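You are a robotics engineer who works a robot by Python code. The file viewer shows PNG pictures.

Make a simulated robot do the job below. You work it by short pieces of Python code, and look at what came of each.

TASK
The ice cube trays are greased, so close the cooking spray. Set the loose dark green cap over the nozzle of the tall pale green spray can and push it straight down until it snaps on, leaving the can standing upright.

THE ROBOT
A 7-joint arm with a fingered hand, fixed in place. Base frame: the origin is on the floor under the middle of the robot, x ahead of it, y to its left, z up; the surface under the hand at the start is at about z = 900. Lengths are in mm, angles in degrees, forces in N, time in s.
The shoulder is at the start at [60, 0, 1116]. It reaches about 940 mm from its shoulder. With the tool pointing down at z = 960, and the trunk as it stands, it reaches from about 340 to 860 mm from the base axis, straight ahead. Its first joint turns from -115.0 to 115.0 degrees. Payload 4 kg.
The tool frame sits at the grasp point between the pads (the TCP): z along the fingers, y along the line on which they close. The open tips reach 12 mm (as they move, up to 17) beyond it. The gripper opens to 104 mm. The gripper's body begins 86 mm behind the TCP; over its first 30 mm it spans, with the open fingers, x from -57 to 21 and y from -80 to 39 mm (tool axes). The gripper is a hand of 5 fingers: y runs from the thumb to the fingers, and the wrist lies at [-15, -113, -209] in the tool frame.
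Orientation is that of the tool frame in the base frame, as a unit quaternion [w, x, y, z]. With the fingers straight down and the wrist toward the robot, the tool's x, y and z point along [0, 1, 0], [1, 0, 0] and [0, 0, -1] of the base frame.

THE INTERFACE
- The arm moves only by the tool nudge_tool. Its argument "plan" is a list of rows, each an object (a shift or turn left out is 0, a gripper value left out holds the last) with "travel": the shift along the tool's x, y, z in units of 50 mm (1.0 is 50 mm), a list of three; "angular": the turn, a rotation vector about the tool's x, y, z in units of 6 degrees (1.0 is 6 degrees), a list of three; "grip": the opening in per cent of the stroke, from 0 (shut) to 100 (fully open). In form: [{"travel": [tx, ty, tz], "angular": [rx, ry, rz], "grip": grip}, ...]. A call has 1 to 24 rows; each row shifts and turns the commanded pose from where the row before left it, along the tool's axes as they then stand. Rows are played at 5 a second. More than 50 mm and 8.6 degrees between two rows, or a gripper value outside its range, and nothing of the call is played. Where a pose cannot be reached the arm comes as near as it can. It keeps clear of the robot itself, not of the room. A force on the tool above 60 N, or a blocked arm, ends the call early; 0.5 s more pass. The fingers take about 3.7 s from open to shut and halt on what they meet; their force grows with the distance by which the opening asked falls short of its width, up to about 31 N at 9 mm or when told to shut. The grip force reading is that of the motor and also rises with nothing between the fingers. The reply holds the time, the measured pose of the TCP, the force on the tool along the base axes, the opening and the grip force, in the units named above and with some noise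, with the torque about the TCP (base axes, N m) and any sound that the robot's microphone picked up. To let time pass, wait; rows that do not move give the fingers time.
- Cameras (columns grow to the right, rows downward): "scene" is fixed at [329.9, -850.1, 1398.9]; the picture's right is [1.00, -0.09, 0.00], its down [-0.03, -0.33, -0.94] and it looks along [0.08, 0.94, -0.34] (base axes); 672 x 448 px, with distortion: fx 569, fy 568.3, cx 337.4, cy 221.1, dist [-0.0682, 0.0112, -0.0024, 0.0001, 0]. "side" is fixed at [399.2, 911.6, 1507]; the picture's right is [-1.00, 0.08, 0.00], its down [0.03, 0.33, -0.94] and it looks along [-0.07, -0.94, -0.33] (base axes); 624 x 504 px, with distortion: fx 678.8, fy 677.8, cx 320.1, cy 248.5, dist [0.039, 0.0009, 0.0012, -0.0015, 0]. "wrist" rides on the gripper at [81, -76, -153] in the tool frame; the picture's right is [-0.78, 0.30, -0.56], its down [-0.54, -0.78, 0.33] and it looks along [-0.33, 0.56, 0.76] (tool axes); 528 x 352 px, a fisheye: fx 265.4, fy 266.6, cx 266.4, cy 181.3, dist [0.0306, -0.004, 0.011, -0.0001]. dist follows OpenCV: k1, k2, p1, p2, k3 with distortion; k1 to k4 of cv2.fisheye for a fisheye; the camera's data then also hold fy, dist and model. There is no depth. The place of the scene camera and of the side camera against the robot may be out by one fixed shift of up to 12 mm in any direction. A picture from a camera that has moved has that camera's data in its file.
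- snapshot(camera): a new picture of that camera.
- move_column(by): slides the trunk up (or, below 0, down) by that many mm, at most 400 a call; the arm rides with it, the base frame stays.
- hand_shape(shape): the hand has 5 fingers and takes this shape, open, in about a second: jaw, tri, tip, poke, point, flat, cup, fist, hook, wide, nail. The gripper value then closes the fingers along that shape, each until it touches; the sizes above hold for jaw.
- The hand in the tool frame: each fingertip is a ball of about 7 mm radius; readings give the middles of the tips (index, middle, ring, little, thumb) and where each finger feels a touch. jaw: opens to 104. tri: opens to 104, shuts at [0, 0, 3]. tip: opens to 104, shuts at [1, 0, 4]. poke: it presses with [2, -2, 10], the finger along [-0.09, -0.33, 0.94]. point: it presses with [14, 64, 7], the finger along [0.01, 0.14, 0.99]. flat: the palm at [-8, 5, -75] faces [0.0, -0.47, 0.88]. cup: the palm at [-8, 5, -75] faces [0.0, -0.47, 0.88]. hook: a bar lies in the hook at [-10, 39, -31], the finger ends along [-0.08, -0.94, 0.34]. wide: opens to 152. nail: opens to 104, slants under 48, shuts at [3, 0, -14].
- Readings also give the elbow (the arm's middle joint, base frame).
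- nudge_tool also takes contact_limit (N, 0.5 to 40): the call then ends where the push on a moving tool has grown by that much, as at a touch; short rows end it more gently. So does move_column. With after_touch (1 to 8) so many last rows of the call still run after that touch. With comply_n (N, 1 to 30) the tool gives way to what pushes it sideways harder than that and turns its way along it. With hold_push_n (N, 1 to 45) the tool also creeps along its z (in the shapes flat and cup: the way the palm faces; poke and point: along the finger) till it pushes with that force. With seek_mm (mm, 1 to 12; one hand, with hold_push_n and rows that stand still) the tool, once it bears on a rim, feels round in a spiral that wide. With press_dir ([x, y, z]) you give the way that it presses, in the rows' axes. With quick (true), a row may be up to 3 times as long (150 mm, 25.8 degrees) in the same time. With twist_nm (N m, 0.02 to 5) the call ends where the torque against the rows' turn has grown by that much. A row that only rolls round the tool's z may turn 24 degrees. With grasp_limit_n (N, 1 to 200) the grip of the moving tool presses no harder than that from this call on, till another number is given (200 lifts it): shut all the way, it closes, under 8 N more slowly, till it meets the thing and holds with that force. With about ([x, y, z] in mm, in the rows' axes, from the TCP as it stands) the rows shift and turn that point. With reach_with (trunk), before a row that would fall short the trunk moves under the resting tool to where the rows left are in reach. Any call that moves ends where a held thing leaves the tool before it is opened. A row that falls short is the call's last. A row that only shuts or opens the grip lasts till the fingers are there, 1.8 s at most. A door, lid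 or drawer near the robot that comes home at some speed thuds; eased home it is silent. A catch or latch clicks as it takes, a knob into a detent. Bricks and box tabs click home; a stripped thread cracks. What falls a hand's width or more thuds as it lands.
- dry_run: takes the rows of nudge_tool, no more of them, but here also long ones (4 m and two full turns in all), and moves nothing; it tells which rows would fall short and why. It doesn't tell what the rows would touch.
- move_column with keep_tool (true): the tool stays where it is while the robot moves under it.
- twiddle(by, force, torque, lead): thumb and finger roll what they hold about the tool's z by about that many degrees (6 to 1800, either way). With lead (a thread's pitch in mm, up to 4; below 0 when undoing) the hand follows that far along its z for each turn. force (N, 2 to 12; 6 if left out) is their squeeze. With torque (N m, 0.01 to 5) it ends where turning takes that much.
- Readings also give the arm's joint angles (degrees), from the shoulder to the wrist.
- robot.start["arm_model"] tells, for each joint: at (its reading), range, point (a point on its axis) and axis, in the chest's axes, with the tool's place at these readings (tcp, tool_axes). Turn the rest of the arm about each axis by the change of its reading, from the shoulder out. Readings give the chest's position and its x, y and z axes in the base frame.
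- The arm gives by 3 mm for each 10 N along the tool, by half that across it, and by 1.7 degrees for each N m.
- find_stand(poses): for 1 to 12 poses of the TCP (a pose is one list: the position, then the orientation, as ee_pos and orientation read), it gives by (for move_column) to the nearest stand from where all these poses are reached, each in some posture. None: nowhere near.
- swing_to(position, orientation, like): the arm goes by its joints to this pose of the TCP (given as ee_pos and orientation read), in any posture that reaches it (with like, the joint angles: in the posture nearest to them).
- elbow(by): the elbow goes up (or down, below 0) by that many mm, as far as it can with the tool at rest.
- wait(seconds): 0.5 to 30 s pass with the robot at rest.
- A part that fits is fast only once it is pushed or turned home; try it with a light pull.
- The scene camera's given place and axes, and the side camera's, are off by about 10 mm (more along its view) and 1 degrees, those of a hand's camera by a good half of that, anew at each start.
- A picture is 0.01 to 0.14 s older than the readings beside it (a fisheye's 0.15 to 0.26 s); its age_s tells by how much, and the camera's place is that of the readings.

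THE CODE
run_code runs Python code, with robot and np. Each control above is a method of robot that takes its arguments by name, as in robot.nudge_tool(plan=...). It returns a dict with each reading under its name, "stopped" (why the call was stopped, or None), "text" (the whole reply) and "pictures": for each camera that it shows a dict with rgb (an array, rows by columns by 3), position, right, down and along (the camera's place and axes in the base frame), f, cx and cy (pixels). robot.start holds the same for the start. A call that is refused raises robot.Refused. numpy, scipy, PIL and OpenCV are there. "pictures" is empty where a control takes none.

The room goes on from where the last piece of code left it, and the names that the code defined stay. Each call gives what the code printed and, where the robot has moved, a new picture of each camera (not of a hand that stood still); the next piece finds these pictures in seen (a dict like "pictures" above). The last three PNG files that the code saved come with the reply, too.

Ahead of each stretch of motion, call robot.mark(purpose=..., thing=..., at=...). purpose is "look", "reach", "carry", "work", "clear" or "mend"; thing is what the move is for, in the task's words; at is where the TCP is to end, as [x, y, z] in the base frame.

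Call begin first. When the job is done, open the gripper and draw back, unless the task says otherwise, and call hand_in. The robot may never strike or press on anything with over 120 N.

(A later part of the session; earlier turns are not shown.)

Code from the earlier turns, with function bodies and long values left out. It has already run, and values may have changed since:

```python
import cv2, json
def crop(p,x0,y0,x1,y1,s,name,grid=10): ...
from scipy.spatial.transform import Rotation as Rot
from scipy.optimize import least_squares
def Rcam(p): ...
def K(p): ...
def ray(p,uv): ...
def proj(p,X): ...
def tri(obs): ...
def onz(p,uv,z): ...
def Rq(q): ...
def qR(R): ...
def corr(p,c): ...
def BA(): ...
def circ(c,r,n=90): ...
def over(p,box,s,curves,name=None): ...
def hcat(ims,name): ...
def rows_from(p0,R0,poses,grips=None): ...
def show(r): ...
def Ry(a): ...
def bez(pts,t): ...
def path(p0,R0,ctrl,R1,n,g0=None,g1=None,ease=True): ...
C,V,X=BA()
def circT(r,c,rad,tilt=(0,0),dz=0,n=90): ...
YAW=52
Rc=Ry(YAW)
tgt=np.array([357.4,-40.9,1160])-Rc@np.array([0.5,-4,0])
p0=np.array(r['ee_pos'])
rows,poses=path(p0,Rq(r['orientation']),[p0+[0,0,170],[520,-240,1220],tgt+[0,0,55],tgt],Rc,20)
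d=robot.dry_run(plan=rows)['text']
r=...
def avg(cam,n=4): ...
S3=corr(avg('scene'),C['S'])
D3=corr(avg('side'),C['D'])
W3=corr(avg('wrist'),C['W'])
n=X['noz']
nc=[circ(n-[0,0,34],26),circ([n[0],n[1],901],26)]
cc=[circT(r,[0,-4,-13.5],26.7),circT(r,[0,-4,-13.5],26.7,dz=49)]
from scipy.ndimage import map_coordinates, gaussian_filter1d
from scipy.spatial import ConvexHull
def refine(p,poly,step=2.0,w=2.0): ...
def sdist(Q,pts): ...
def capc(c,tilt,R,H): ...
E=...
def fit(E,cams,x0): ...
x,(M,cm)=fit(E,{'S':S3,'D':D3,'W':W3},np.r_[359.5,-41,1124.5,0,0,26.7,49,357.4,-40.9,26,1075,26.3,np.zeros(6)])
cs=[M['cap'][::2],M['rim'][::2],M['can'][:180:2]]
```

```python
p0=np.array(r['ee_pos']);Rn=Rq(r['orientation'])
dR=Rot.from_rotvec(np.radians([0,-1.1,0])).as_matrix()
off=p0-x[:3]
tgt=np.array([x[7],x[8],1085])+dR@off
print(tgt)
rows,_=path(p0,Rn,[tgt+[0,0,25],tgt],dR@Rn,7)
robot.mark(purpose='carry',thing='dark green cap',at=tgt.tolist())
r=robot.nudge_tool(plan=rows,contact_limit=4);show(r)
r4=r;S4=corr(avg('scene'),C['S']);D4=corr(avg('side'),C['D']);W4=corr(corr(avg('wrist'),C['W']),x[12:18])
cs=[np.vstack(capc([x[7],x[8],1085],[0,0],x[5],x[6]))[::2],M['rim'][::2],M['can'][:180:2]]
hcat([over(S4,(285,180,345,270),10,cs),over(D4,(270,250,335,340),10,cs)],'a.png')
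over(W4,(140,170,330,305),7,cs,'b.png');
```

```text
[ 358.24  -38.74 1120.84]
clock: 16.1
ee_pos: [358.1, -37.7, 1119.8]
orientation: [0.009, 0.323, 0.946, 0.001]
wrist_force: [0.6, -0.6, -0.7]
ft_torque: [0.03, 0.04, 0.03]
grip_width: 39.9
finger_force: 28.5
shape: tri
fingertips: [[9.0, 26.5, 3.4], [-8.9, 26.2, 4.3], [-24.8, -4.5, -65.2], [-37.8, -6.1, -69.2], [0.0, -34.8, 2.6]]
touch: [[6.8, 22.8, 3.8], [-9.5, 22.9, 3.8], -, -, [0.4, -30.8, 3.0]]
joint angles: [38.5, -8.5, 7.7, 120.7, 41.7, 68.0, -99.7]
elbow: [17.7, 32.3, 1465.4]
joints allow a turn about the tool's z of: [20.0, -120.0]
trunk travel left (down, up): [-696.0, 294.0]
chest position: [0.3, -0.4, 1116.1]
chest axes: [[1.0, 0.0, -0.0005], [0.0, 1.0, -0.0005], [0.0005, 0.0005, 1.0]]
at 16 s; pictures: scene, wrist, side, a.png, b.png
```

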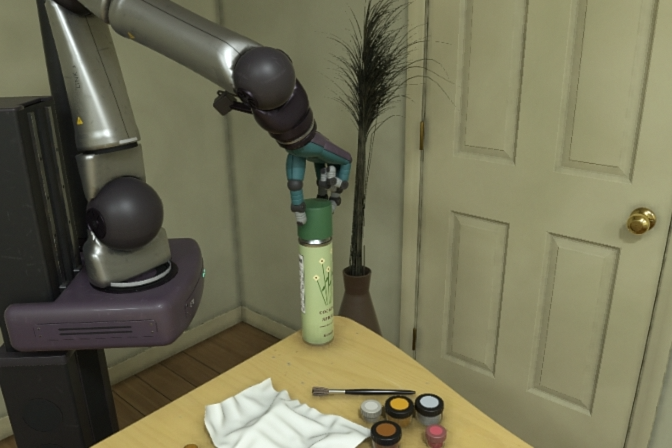

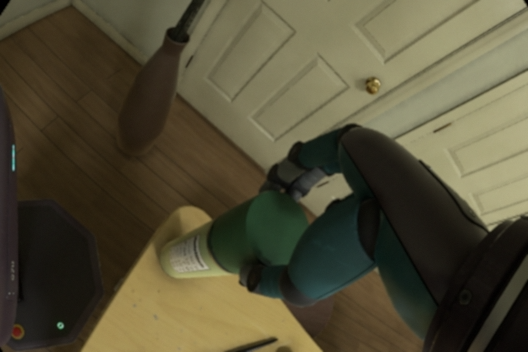

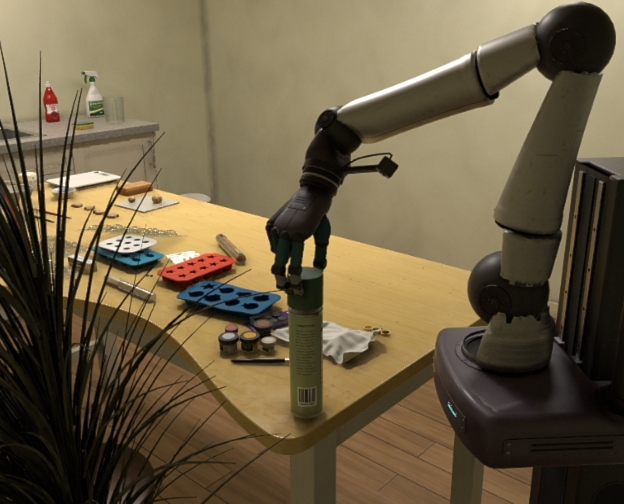

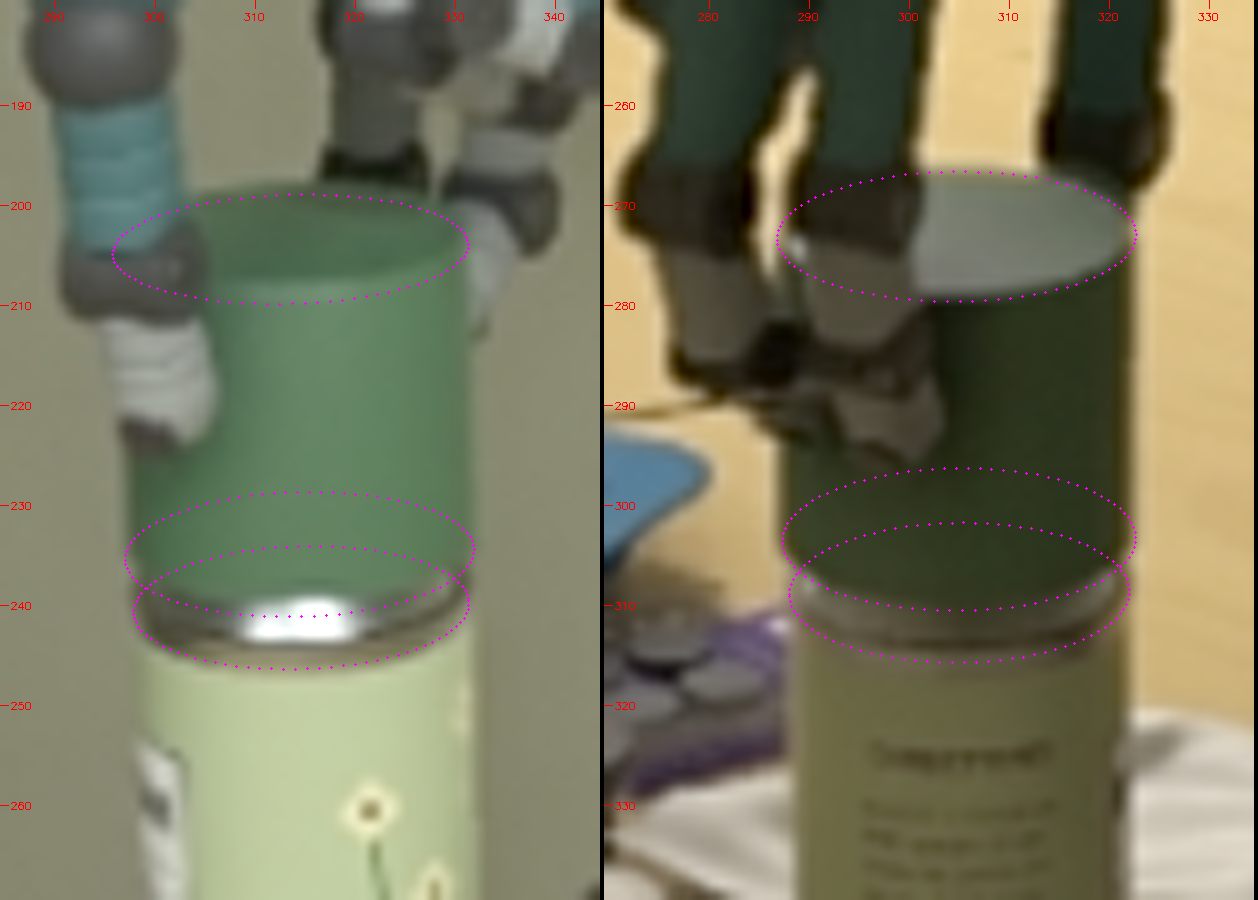

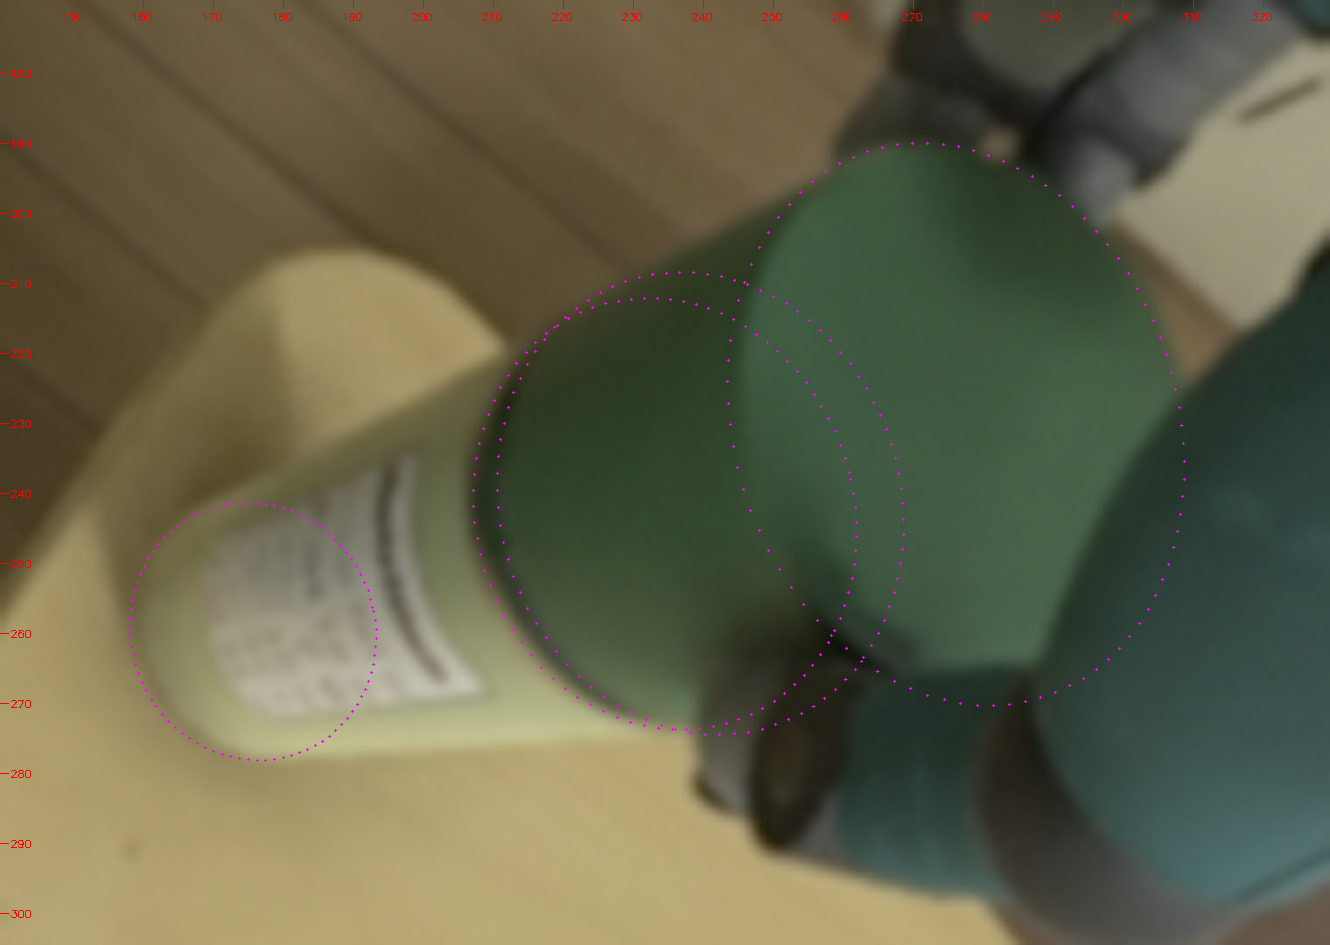

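```python
E4={('S','cap'):np.vstack([refine(S4,[(296.9,225),(297.3,234),(299.5,237.2),(305,239.1),(314,239.6),(323,238.7),(330,236),(332,233),(331.4,215)]),refine(S4,[(306,198.4),(315,197.7)])]),
('D','cap'):np.vstack([refine(D4,[(287,294),(287.2,303)]),refine(D4,[(290,306.5),(297,309.3),(305,310),(313,309),(319,306.5)]),refine(D4,[(322.4,303),(322.4,276)])]),
('D','top'):np.vstack([refine(D4,[(302,279),(308,279),(315,278),(320,275.6)]),refine(D4,[(302.5,266.3),(311,266.6)])]),
('S','can'):E[('S','can')],('D','can'):E[('D','can')],('S','rim'):E[('S','rim')],('D','rim'):E[('D','rim')],
('W','cap'):E[('W','cap')],('W','top'):E[('W','top')],
('W','can'):np.vstack([refine(W4,[(209,221),(188,232),(168,242)]),refine(W4,[(177,278),(200,276.4),(226,274.6)])]),
('W','rim'):refine(W4,[(211,223),(208,232),(207.2,241),(208.3,250),(212,259),(218,266.5),(225,271)]),
}
x4,(M4,cm4)=fit(E4,{'S':S4,'D':D4,'W':W4},np.r_[x[7],x[8],1085,0,0,x[5:12],np.zeros(6)])
```

```text
cap bottom [ 357.51  -42.12 1085.98] tilt [-0.35 -0.12] R,H [26.71 49.75] can [ 357.1   -42.15   25.8  1075.66   25.34] cam [-1.77 -0.42 -0.37  0.05  0.53 -0.22]
[0.13 0.32 0.18 0.17 0.26 0.1  0.25 0.08 0.33 0.07 0.32 0.24 0.83 0.87
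 0.68 0.26 0.28 0.33]
{('S', 'cap'): (np.float64(-0.06), np.float64(0.46), 40), ('D', 'cap'): (np.float64(0.17), np.float64(0.15), 33), ('D', 'top'): (np.float64(-0.14), np.float64(0.21), 14), ('S', 'can'): (np.float64(-0.16), np.float64(0.7), 43), ('D', 'can'): (np.float64(-0.1), np.float64(0.43), 76), ('S', 'rim'): (np.float64(0.33), np.float64(0.12), 13), ('D', 'rim'): (np.float64(-0.27), np.float64(0.78), 17), ('W', 'cap'): (np.float64(0.08), np.float64(0.49), 56), ('W', 'top'): (np.float64(0.05), np.float64(0.56), 42), ('W', 'can'): (np.float64(-0.02), np.float64(0.33), 47), ('W', 'rim'): (np.float64(-0.0), np.float64(0.68), 29)}
offset cap-can [0.41 0.04]
at 16 s; pictures: none, as the robot has not moved
```

```python
p0=np.array(r['ee_pos']);Rn=Rq(r['orientation'])
robot.mark(purpose='work',thing='dark green cap',at=(p0+[-.3,0,-12]).tolist())
rows,_=path(p0,Rn,[p0+[-.4,0,-21]],Rn,14,ease=False)
r=robot.nudge_tool(plan=rows,contact_limit=20);show(r)
def look(zb=None):
    global S5,D5,W5
    S5=corr(avg('scene'),C['S']);D5=corr(avg('side'),C['D']);W5=corr(corr(avg('wrist'),C['W']),x[12:18])
    cs=[M['rim'][::4],M['can'][:180:4]]
    if zb: cs+=[np.vstack(capc([x[7],x[8],zb],[0,0],x[5],x[6]))[::4]]
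    hcat([over(S5,(285,185,345,275),10,cs),over(D5,(270,255,335,345),10,cs)],'a.png')
    hcat([over(W5,(140,170,330,305),5,[]),over(S5,(295,310,340,355),7,cs),over(D5,(283,385,328,430),7,cs)],'b.png')
look(r['ee_pos'][2]-34.5)
```

```text
clock: 19.0
ee_pos: [359.6, -38.0, 1112.7]
orientation: [0.01, 0.325, 0.946, -0.001]
wrist_force: [0.3, -0.4, 3.1]
ft_torque: [-0.09, 0.05, 0.01]
grip_width: 40.3
finger_force: 28.3
shape: tri
fingertips: [[9.0, 26.5, 3.4], [-8.9, 26.2, 4.3], [-24.8, -4.5, -65.2], [-37.8, -6.1, -69.2], [-0.1, -36.9, 3.4]]
touch: [[6.2, 21.0, 4.4], [-8.8, 22.5, 3.5], -, -, [-0.2, -31.5, 2.8]]
joint angles: [38.1, -8.1, 7.5, 121.5, 42.0, 66.7, -100.5]
elbow: [19.8, 30.5, 1462.1]
joints allow a turn about the tool's z of: [20.0, -120.0]
trunk travel left (down, up): [-696.0, 294.0]
chest position: [-0.0, -0.3, 1115.8]
chest axes: [[1.0, -0.0001, -0.0002], [0.0001, 1.0, -0.0005], [0.0002, 0.0005, 1.0]]
heard: snap
stopped in row 12: the force on the tool changed by as much as was asked; the commanded pose now lies on the row's line, as far along as the tool got
at 19 s; pictures: scene, wrist, side, a.png, b.png
```

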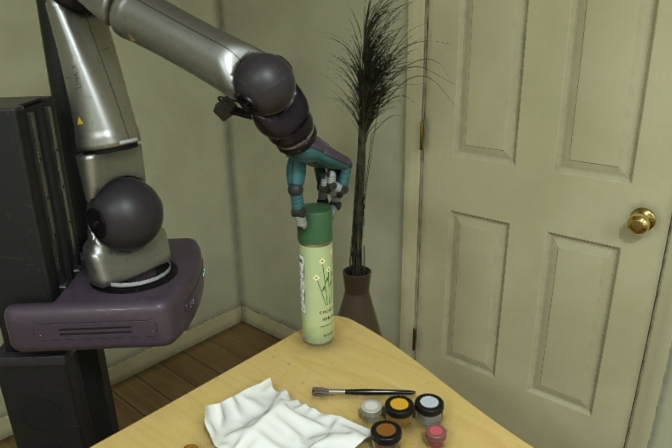

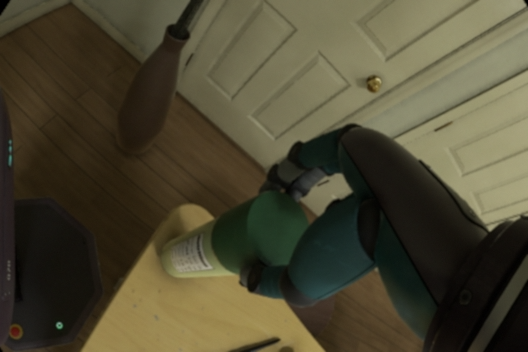

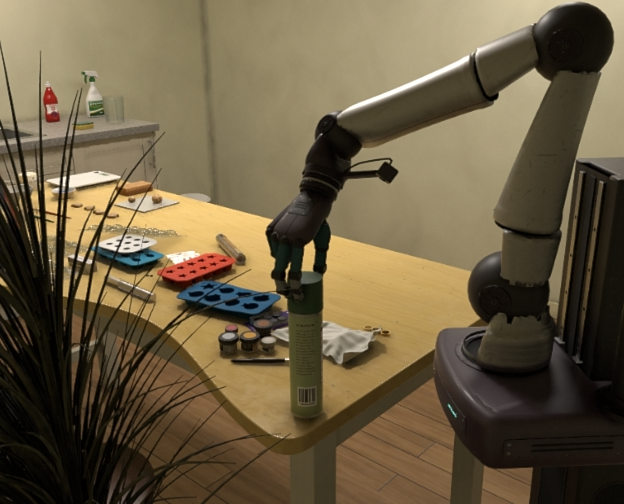

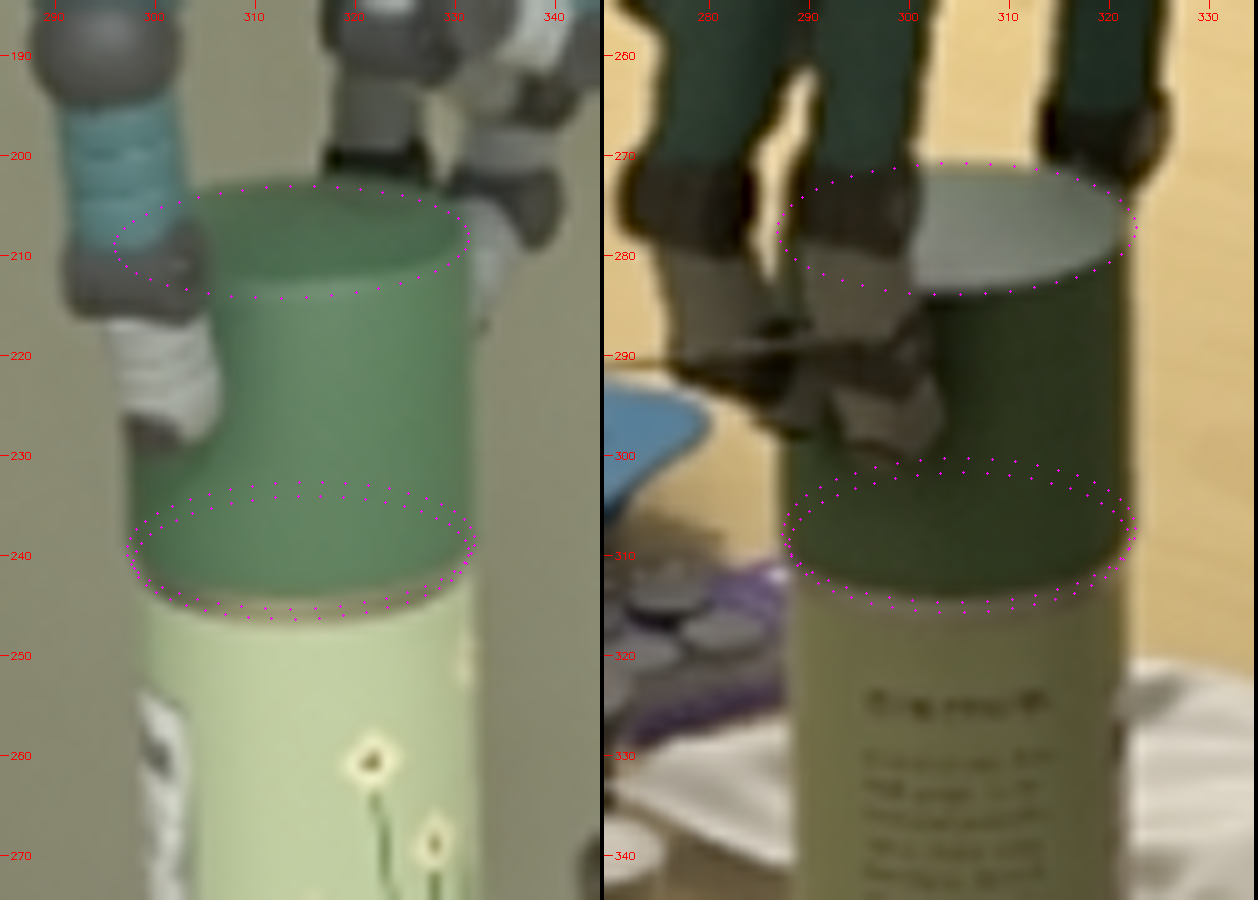

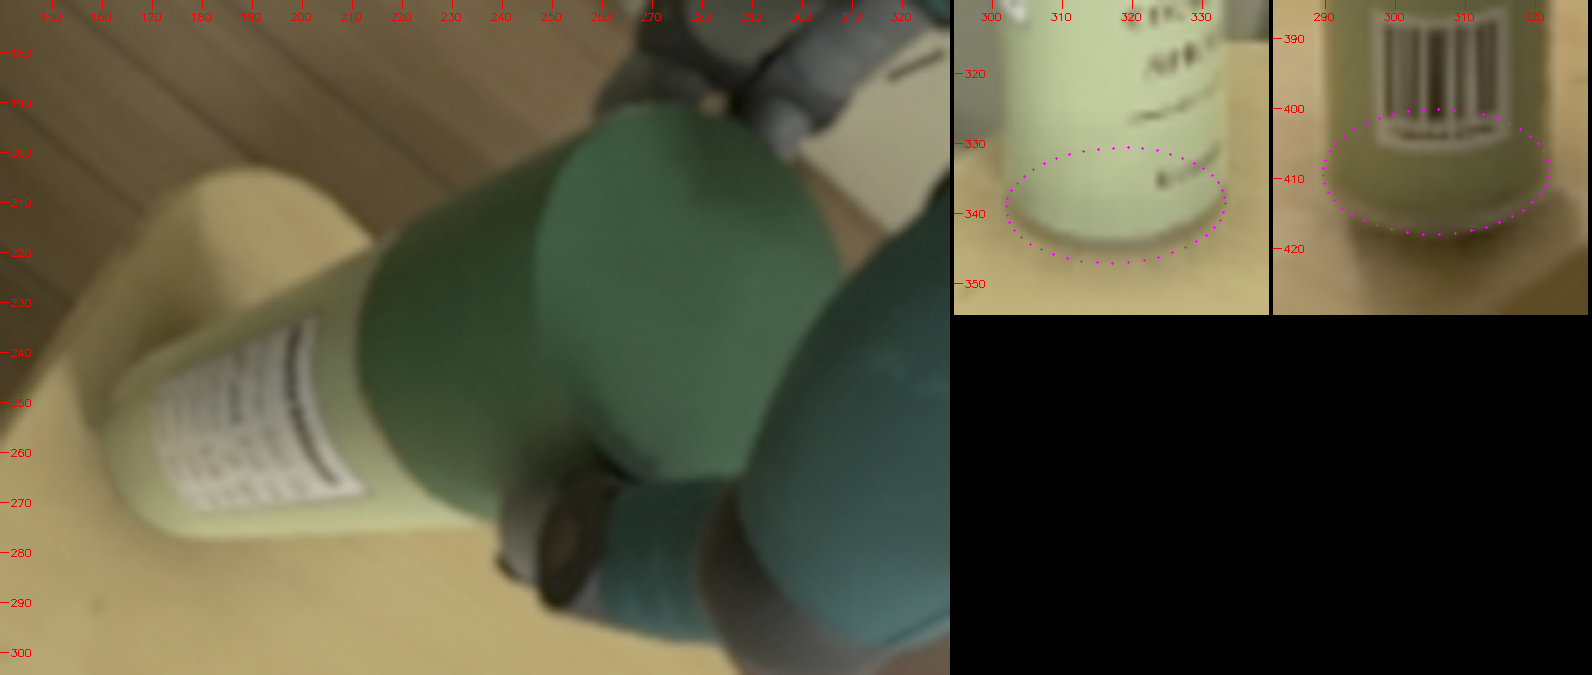

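```python
Sa,Da,Wa=S5,D5,W5
p5=np.array(r['ee_pos']);Rn=Rq(r['orientation'])
robot.mark(purpose='work',thing='dark green cap',at=(p5+[0,0,4]).tolist())
rows,_=path(p5,Rn,[p5+[0,0,4.5]],Rn,3,ease=False)
r=robot.nudge_tool(plan=rows+[{},{},{}],contact_limit=8);show(r)
look()
def shift(a,b,box):
    g=lambda p:p['rgbf'][box[1]:box[3],box[0]:box[2]].mean(2).astype(np.float32)
    w=np.eye(2,3,dtype=np.float32);_,w=cv2.findTransformECC(g(a),g(b),w,cv2.MOTION_TRANSLATION,(3,100,1e-5),None,3);return w[:,2]
print('label shift scene',shift(Sa,S5,(306,255,330,338)),'side',shift(Da,D5,(293,375,319,410)),'wrist',shift(Wa,W5,(175,240,225,272)))
```

```text
clock: 20.4
ee_pos: [357.9, -37.4, 1116.3]
orientation: [0.011, 0.324, 0.946, 0.002]
wrist_force: [0.8, 0.4, -2.3]
mean force: [-0.05, 0.29, -2.38]
ft_torque: [0.01, -0.02, 0.03]
grip_width: 40.1
finger_force: 28.0
shape: tri
fingertips: [[9.0, 26.5, 3.4], [-8.9, 26.2, 4.3], [-24.8, -4.5, -65.2], [-37.8, -6.1, -69.2], [-0.1, -36.9, 3.4]]
touch: [[7.7, 22.4, 3.4], [-8.2, 22.9, 3.8], -, -, [0.4, -30.7, 3.4]]
joint angles: [38.2, -8.3, 7.2, 121.4, 42.1, 67.2, -100.6]
elbow: [18.8, 31.2, 1459.5]
joints allow a turn about the tool's z of: [20.0, -120.0]
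trunk travel left (down, up): [-696.0, 294.0]
chest position: [0.4, -0.4, 1116.0]
chest axes: [[1.0, 0.0, -0.0006], [0.0, 1.0, -0.0005], [0.0006, 0.0005, 1.0]]
label shift scene [ 0.73 -1.13] side [-1.79 -1.17] wrist [ 0.54 -0.05]
at 21 s; pictures: scene, wrist, side, a.png, b.png
```

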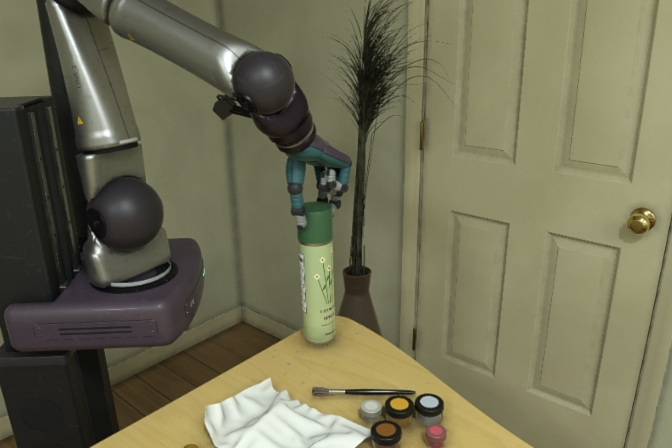

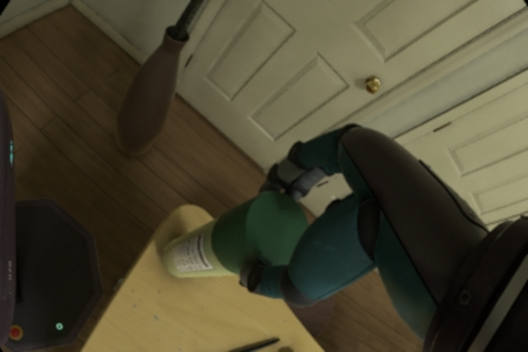

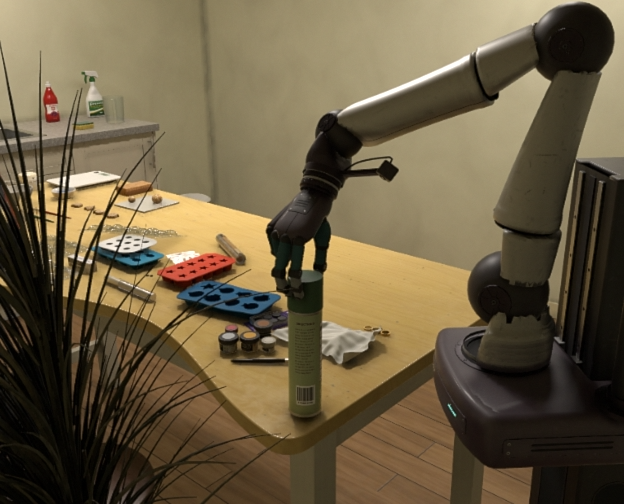

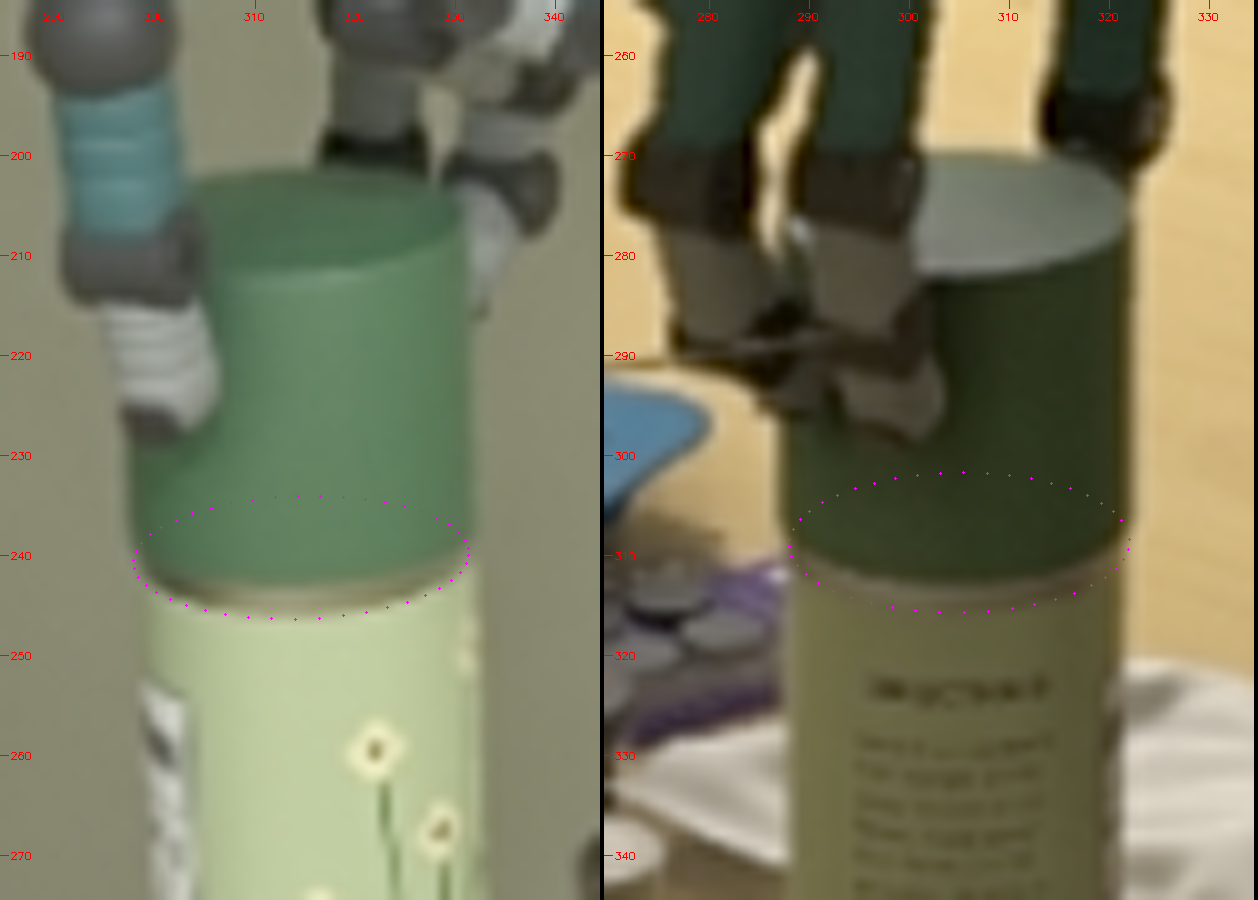

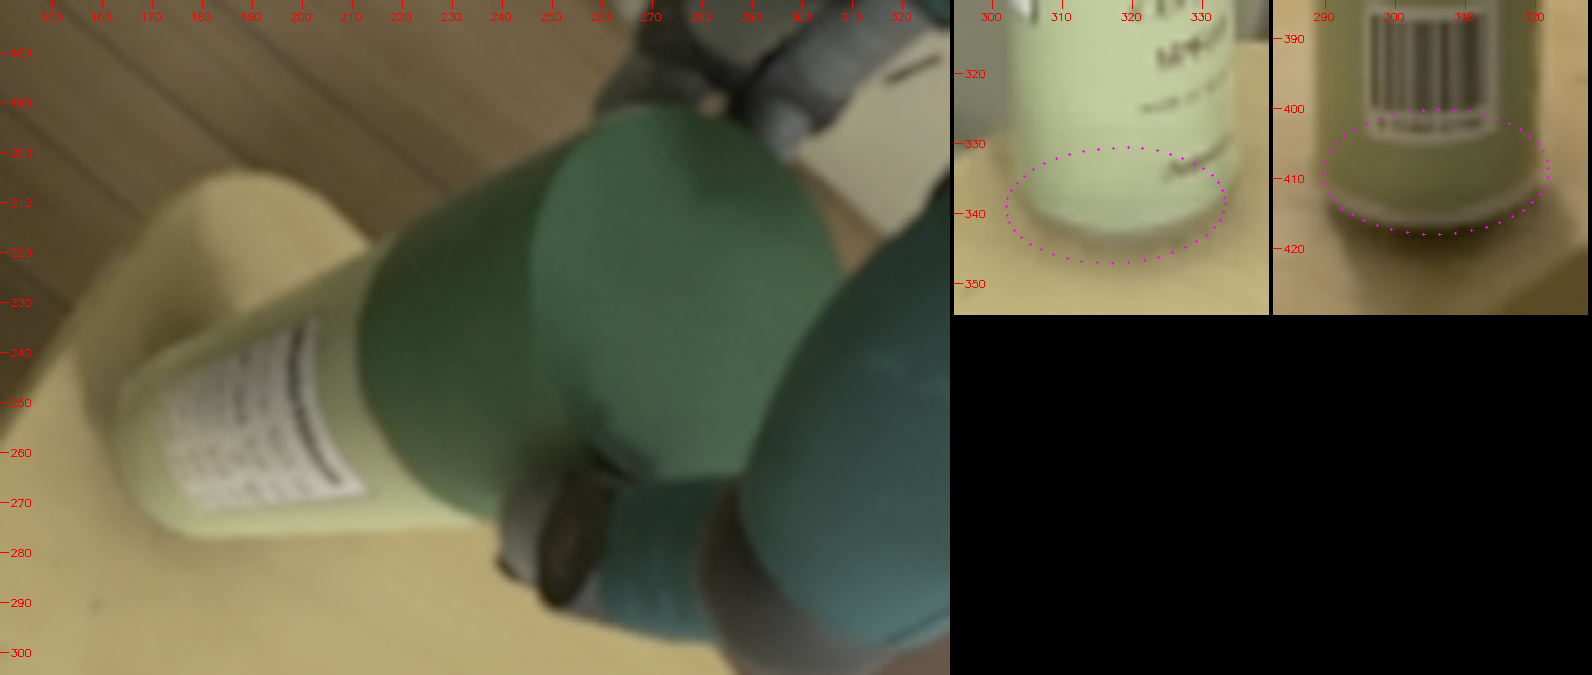

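```python
p6=np.array(r['ee_pos']);Rn=Rq(r['orientation'])
robot.mark(purpose='carry',thing='spray can',at=(p6+[0,0,-4]).tolist())
rows,_=path(p6,Rn,[p6+[0,0,-4.5]],Rn,3,ease=False)
r=robot.nudge_tool(plan=rows+[{},{}],contact_limit=10);show(r)
```

```text
clock: 21.8
ee_pos: [356.8, -38.0, 1114.6]
orientation: [0.012, 0.324, 0.946, 0.001]
wrist_force: [1.5, 0.6, 5.0]
mean force: [0.82, 0.27, 4.15]
ft_torque: [0.04, -0.01, -0.02]
grip_width: 40.9
finger_force: 28.0
shape: tri
fingertips: [[9.0, 26.5, 3.4], [-8.9, 26.2, 4.3], [-25.1, -3.6, -65.6], [-37.3, -4.6, -70.4], [0.7, -34.6, 3.2]]
touch: [[6.6, 23.8, 3.8], [-9.3, 22.7, 4.5], -, -, [0.6, -31.1, 3.3]]
joint angles: [38.1, -8.1, 7.2, 121.7, 42.3, 66.7, -100.9]
elbow: [20.7, 30.5, 1463.6]
joints allow a turn about the tool's z of: [20.0, -120.0]
trunk travel left (down, up): [-696.0, 294.0]
chest position: [0.2, -0.3, 1116.2]
chest axes: [[1.0, 0.0, -0.0003], [0.0, 1.0, -0.0006], [0.0003, 0.0006, 1.0]]
at 22 s; pictures: scene, wrist, side
```

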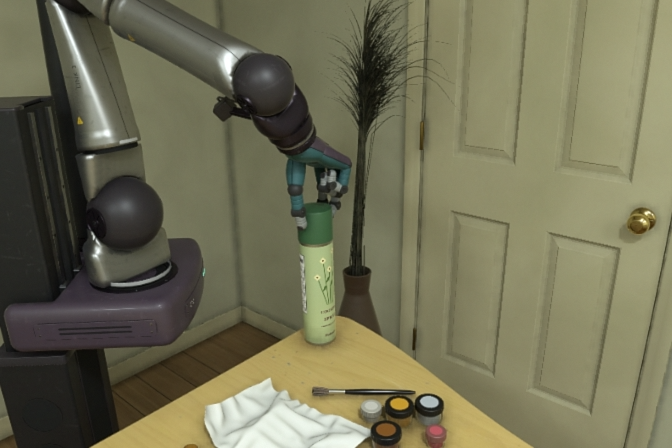

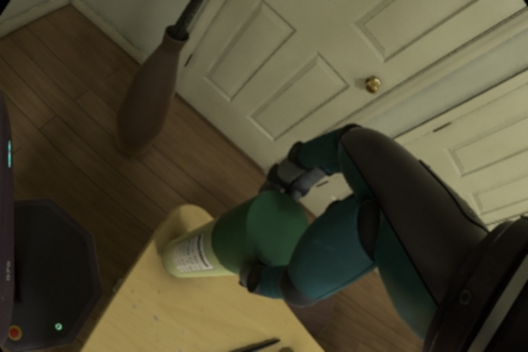

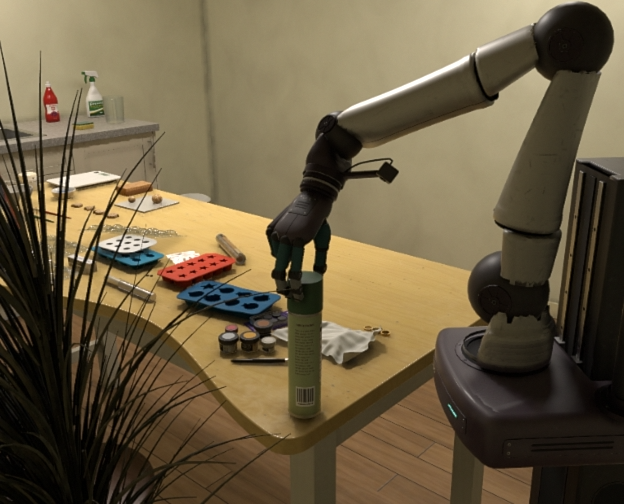

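```python
p7=np.array(r['ee_pos']);Rn=Rq(r['orientation'])
end=p7+[15,-35,125]
rows,_=path(p7,Rn,[p7+[0,0,60],p7+[0,0,90],end],Rn,8,78,100)
rows=[{'grip':78}]+rows
d=robot.dry_run(plan=rows)['text'];print(d)
if d.startswith('every'):
    robot.mark(purpose='clear',thing='dark green cap',at=end.tolist())
    r=robot.nudge_tool(plan=rows);show(r)
    look(1078.5)
    print('label shift from start: scene',shift(S3,S5,(306,255,330,338)),'side',shift(D3,D5,(293,375,319,410)))
```

```text
every row is in reach
fingertips at the last pose, as now bent (base frame): [[382.0, -47.0, 1233.0], [397.0, -57.0, 1234.0], [389.0, -92.0, 1303.0], [398.0, -100.0, 1309.0], [352.0, -101.0, 1234.0]]
clock: 25.4
ee_pos: [371.6, -74.6, 1237.0]
orientation: [0.009, 0.324, 0.946, 0.001]
wrist_force: [-0.3, 0.1, -0.3]
ft_torque: [0.02, 0.0, 0.04]
grip_width: 101.7
finger_force: 0.1
shape: tri
fingertips: [[9.2, 59.4, 3.1], [-7.9, 58.8, 3.7], [-25.3, -6.1, -55.2], [-36.1, -8.3, -62.2], [-0.2, -60.7, 2.4]]
joint angles: [38.6, -7.5, 3.5, 100.3, 38.1, 85.2, -90.2]
elbow: [27.1, 28.8, 1460.1]
joints allow a turn about the tool's z of: [30.0, -70.0]
trunk travel left (down, up): [-696.0, 294.0]
chest position: [0.3, -0.4, 1116.1]
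chest axes: [[1.0, 0.0, -0.0004], [0.0, 1.0, -0.0004], [0.0004, 0.0004, 1.0]]
label shift from start: scene [ 2.25 -0.18] side [-2.93  0.1 ]
at 25 s; pictures: scene, wrist, side, a.png, b.png
```

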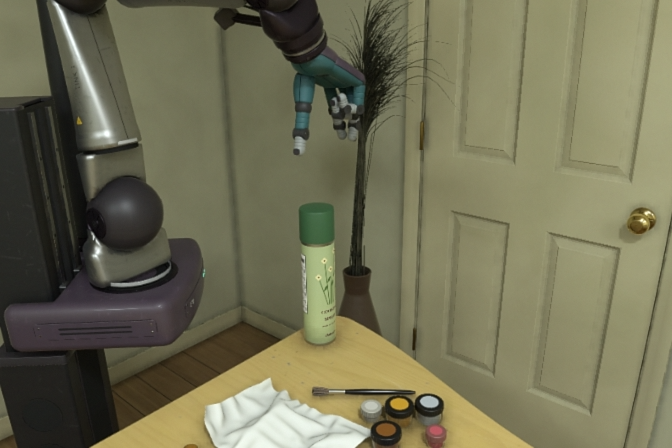

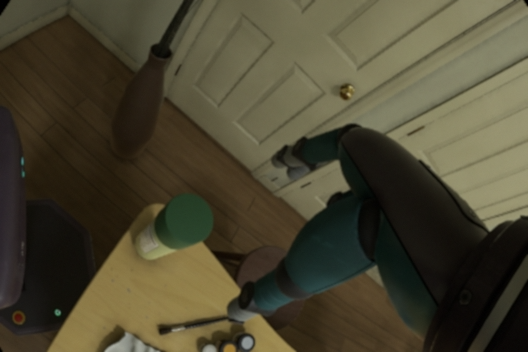

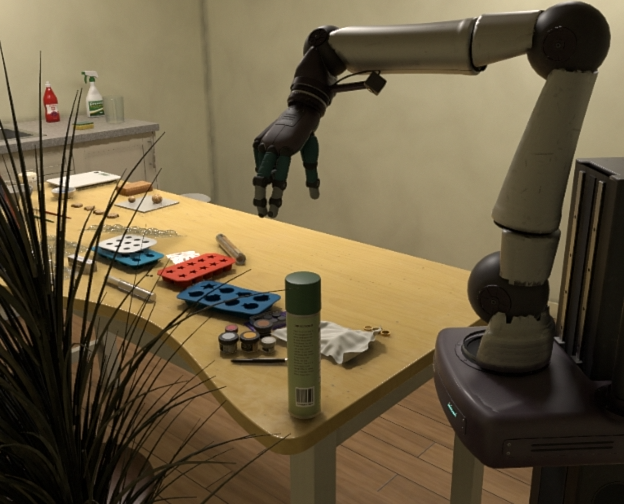

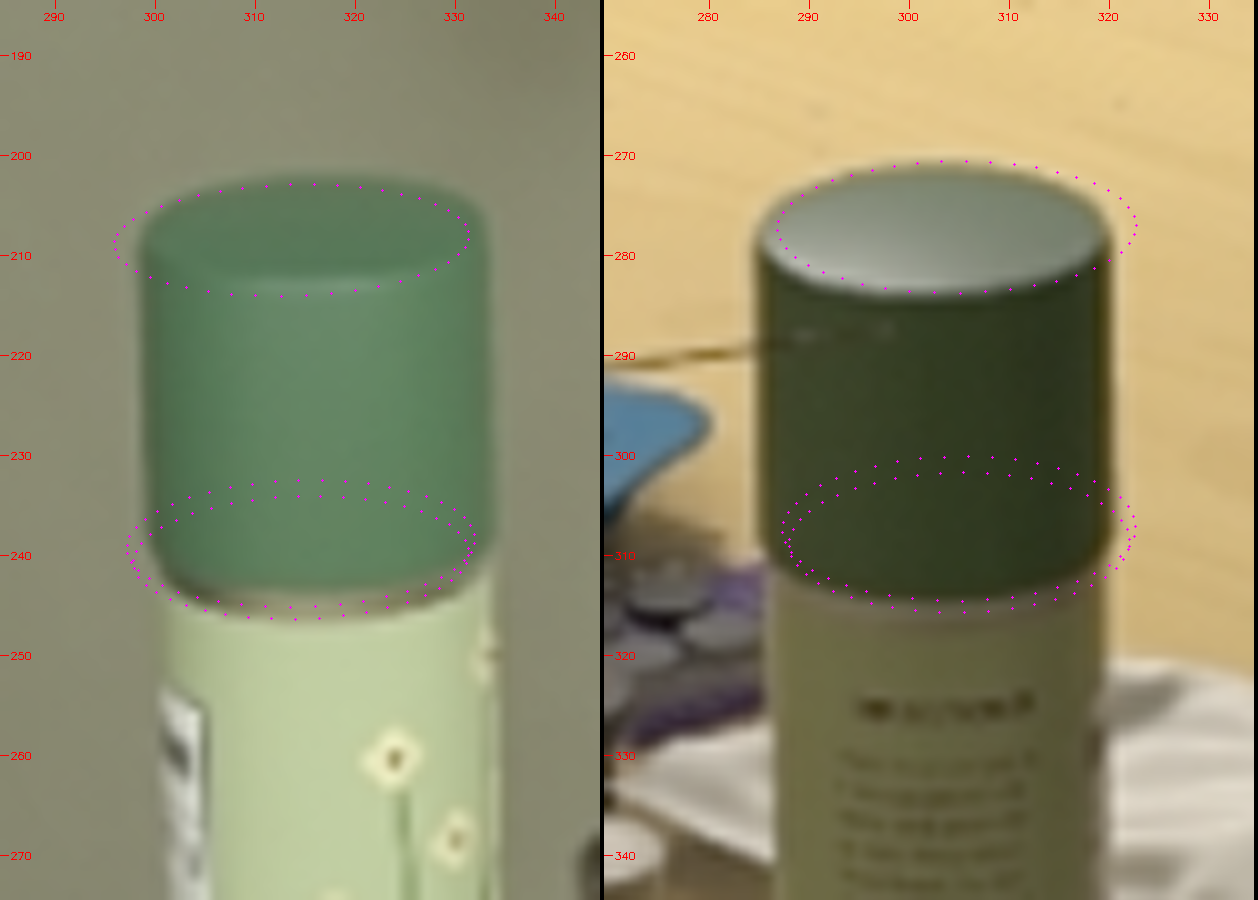

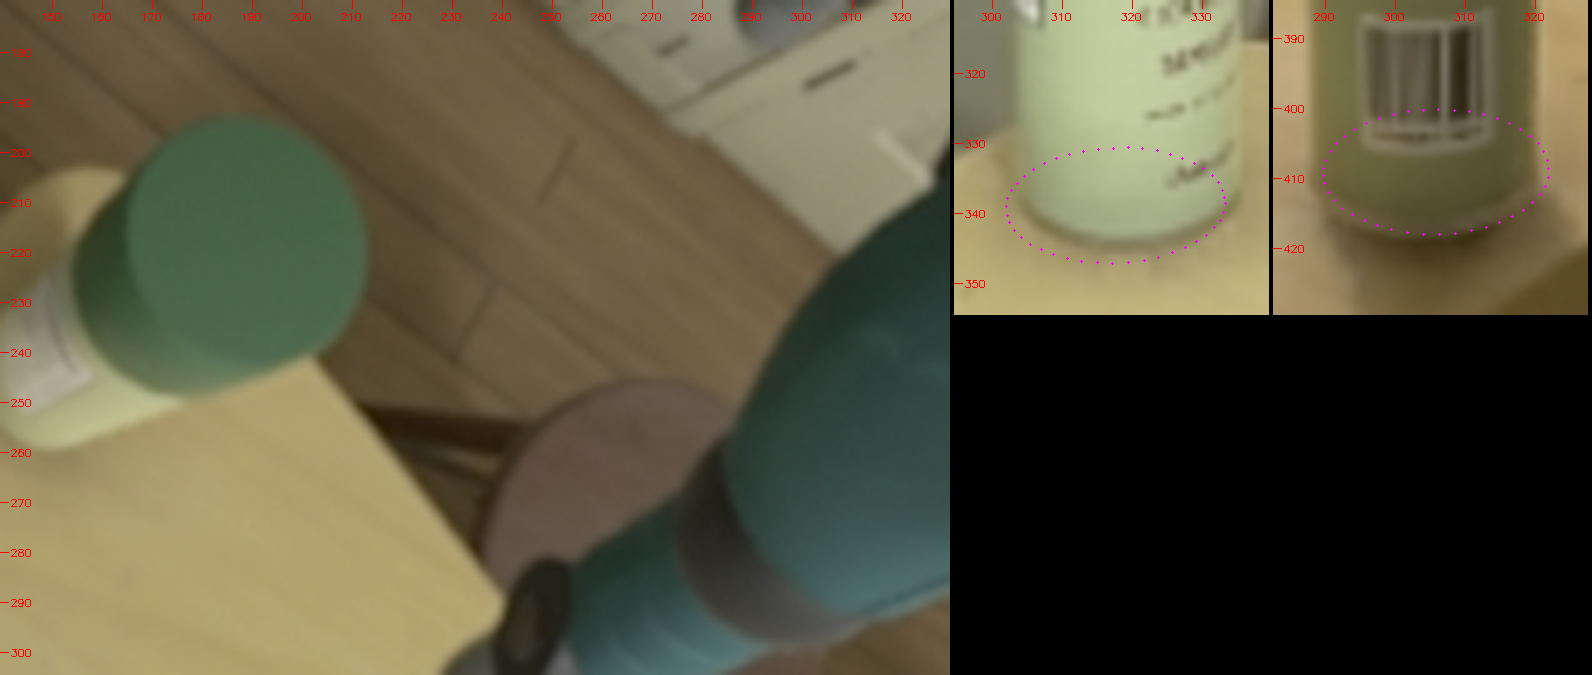

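Request:
hand_in()

```text
Handed in.
```

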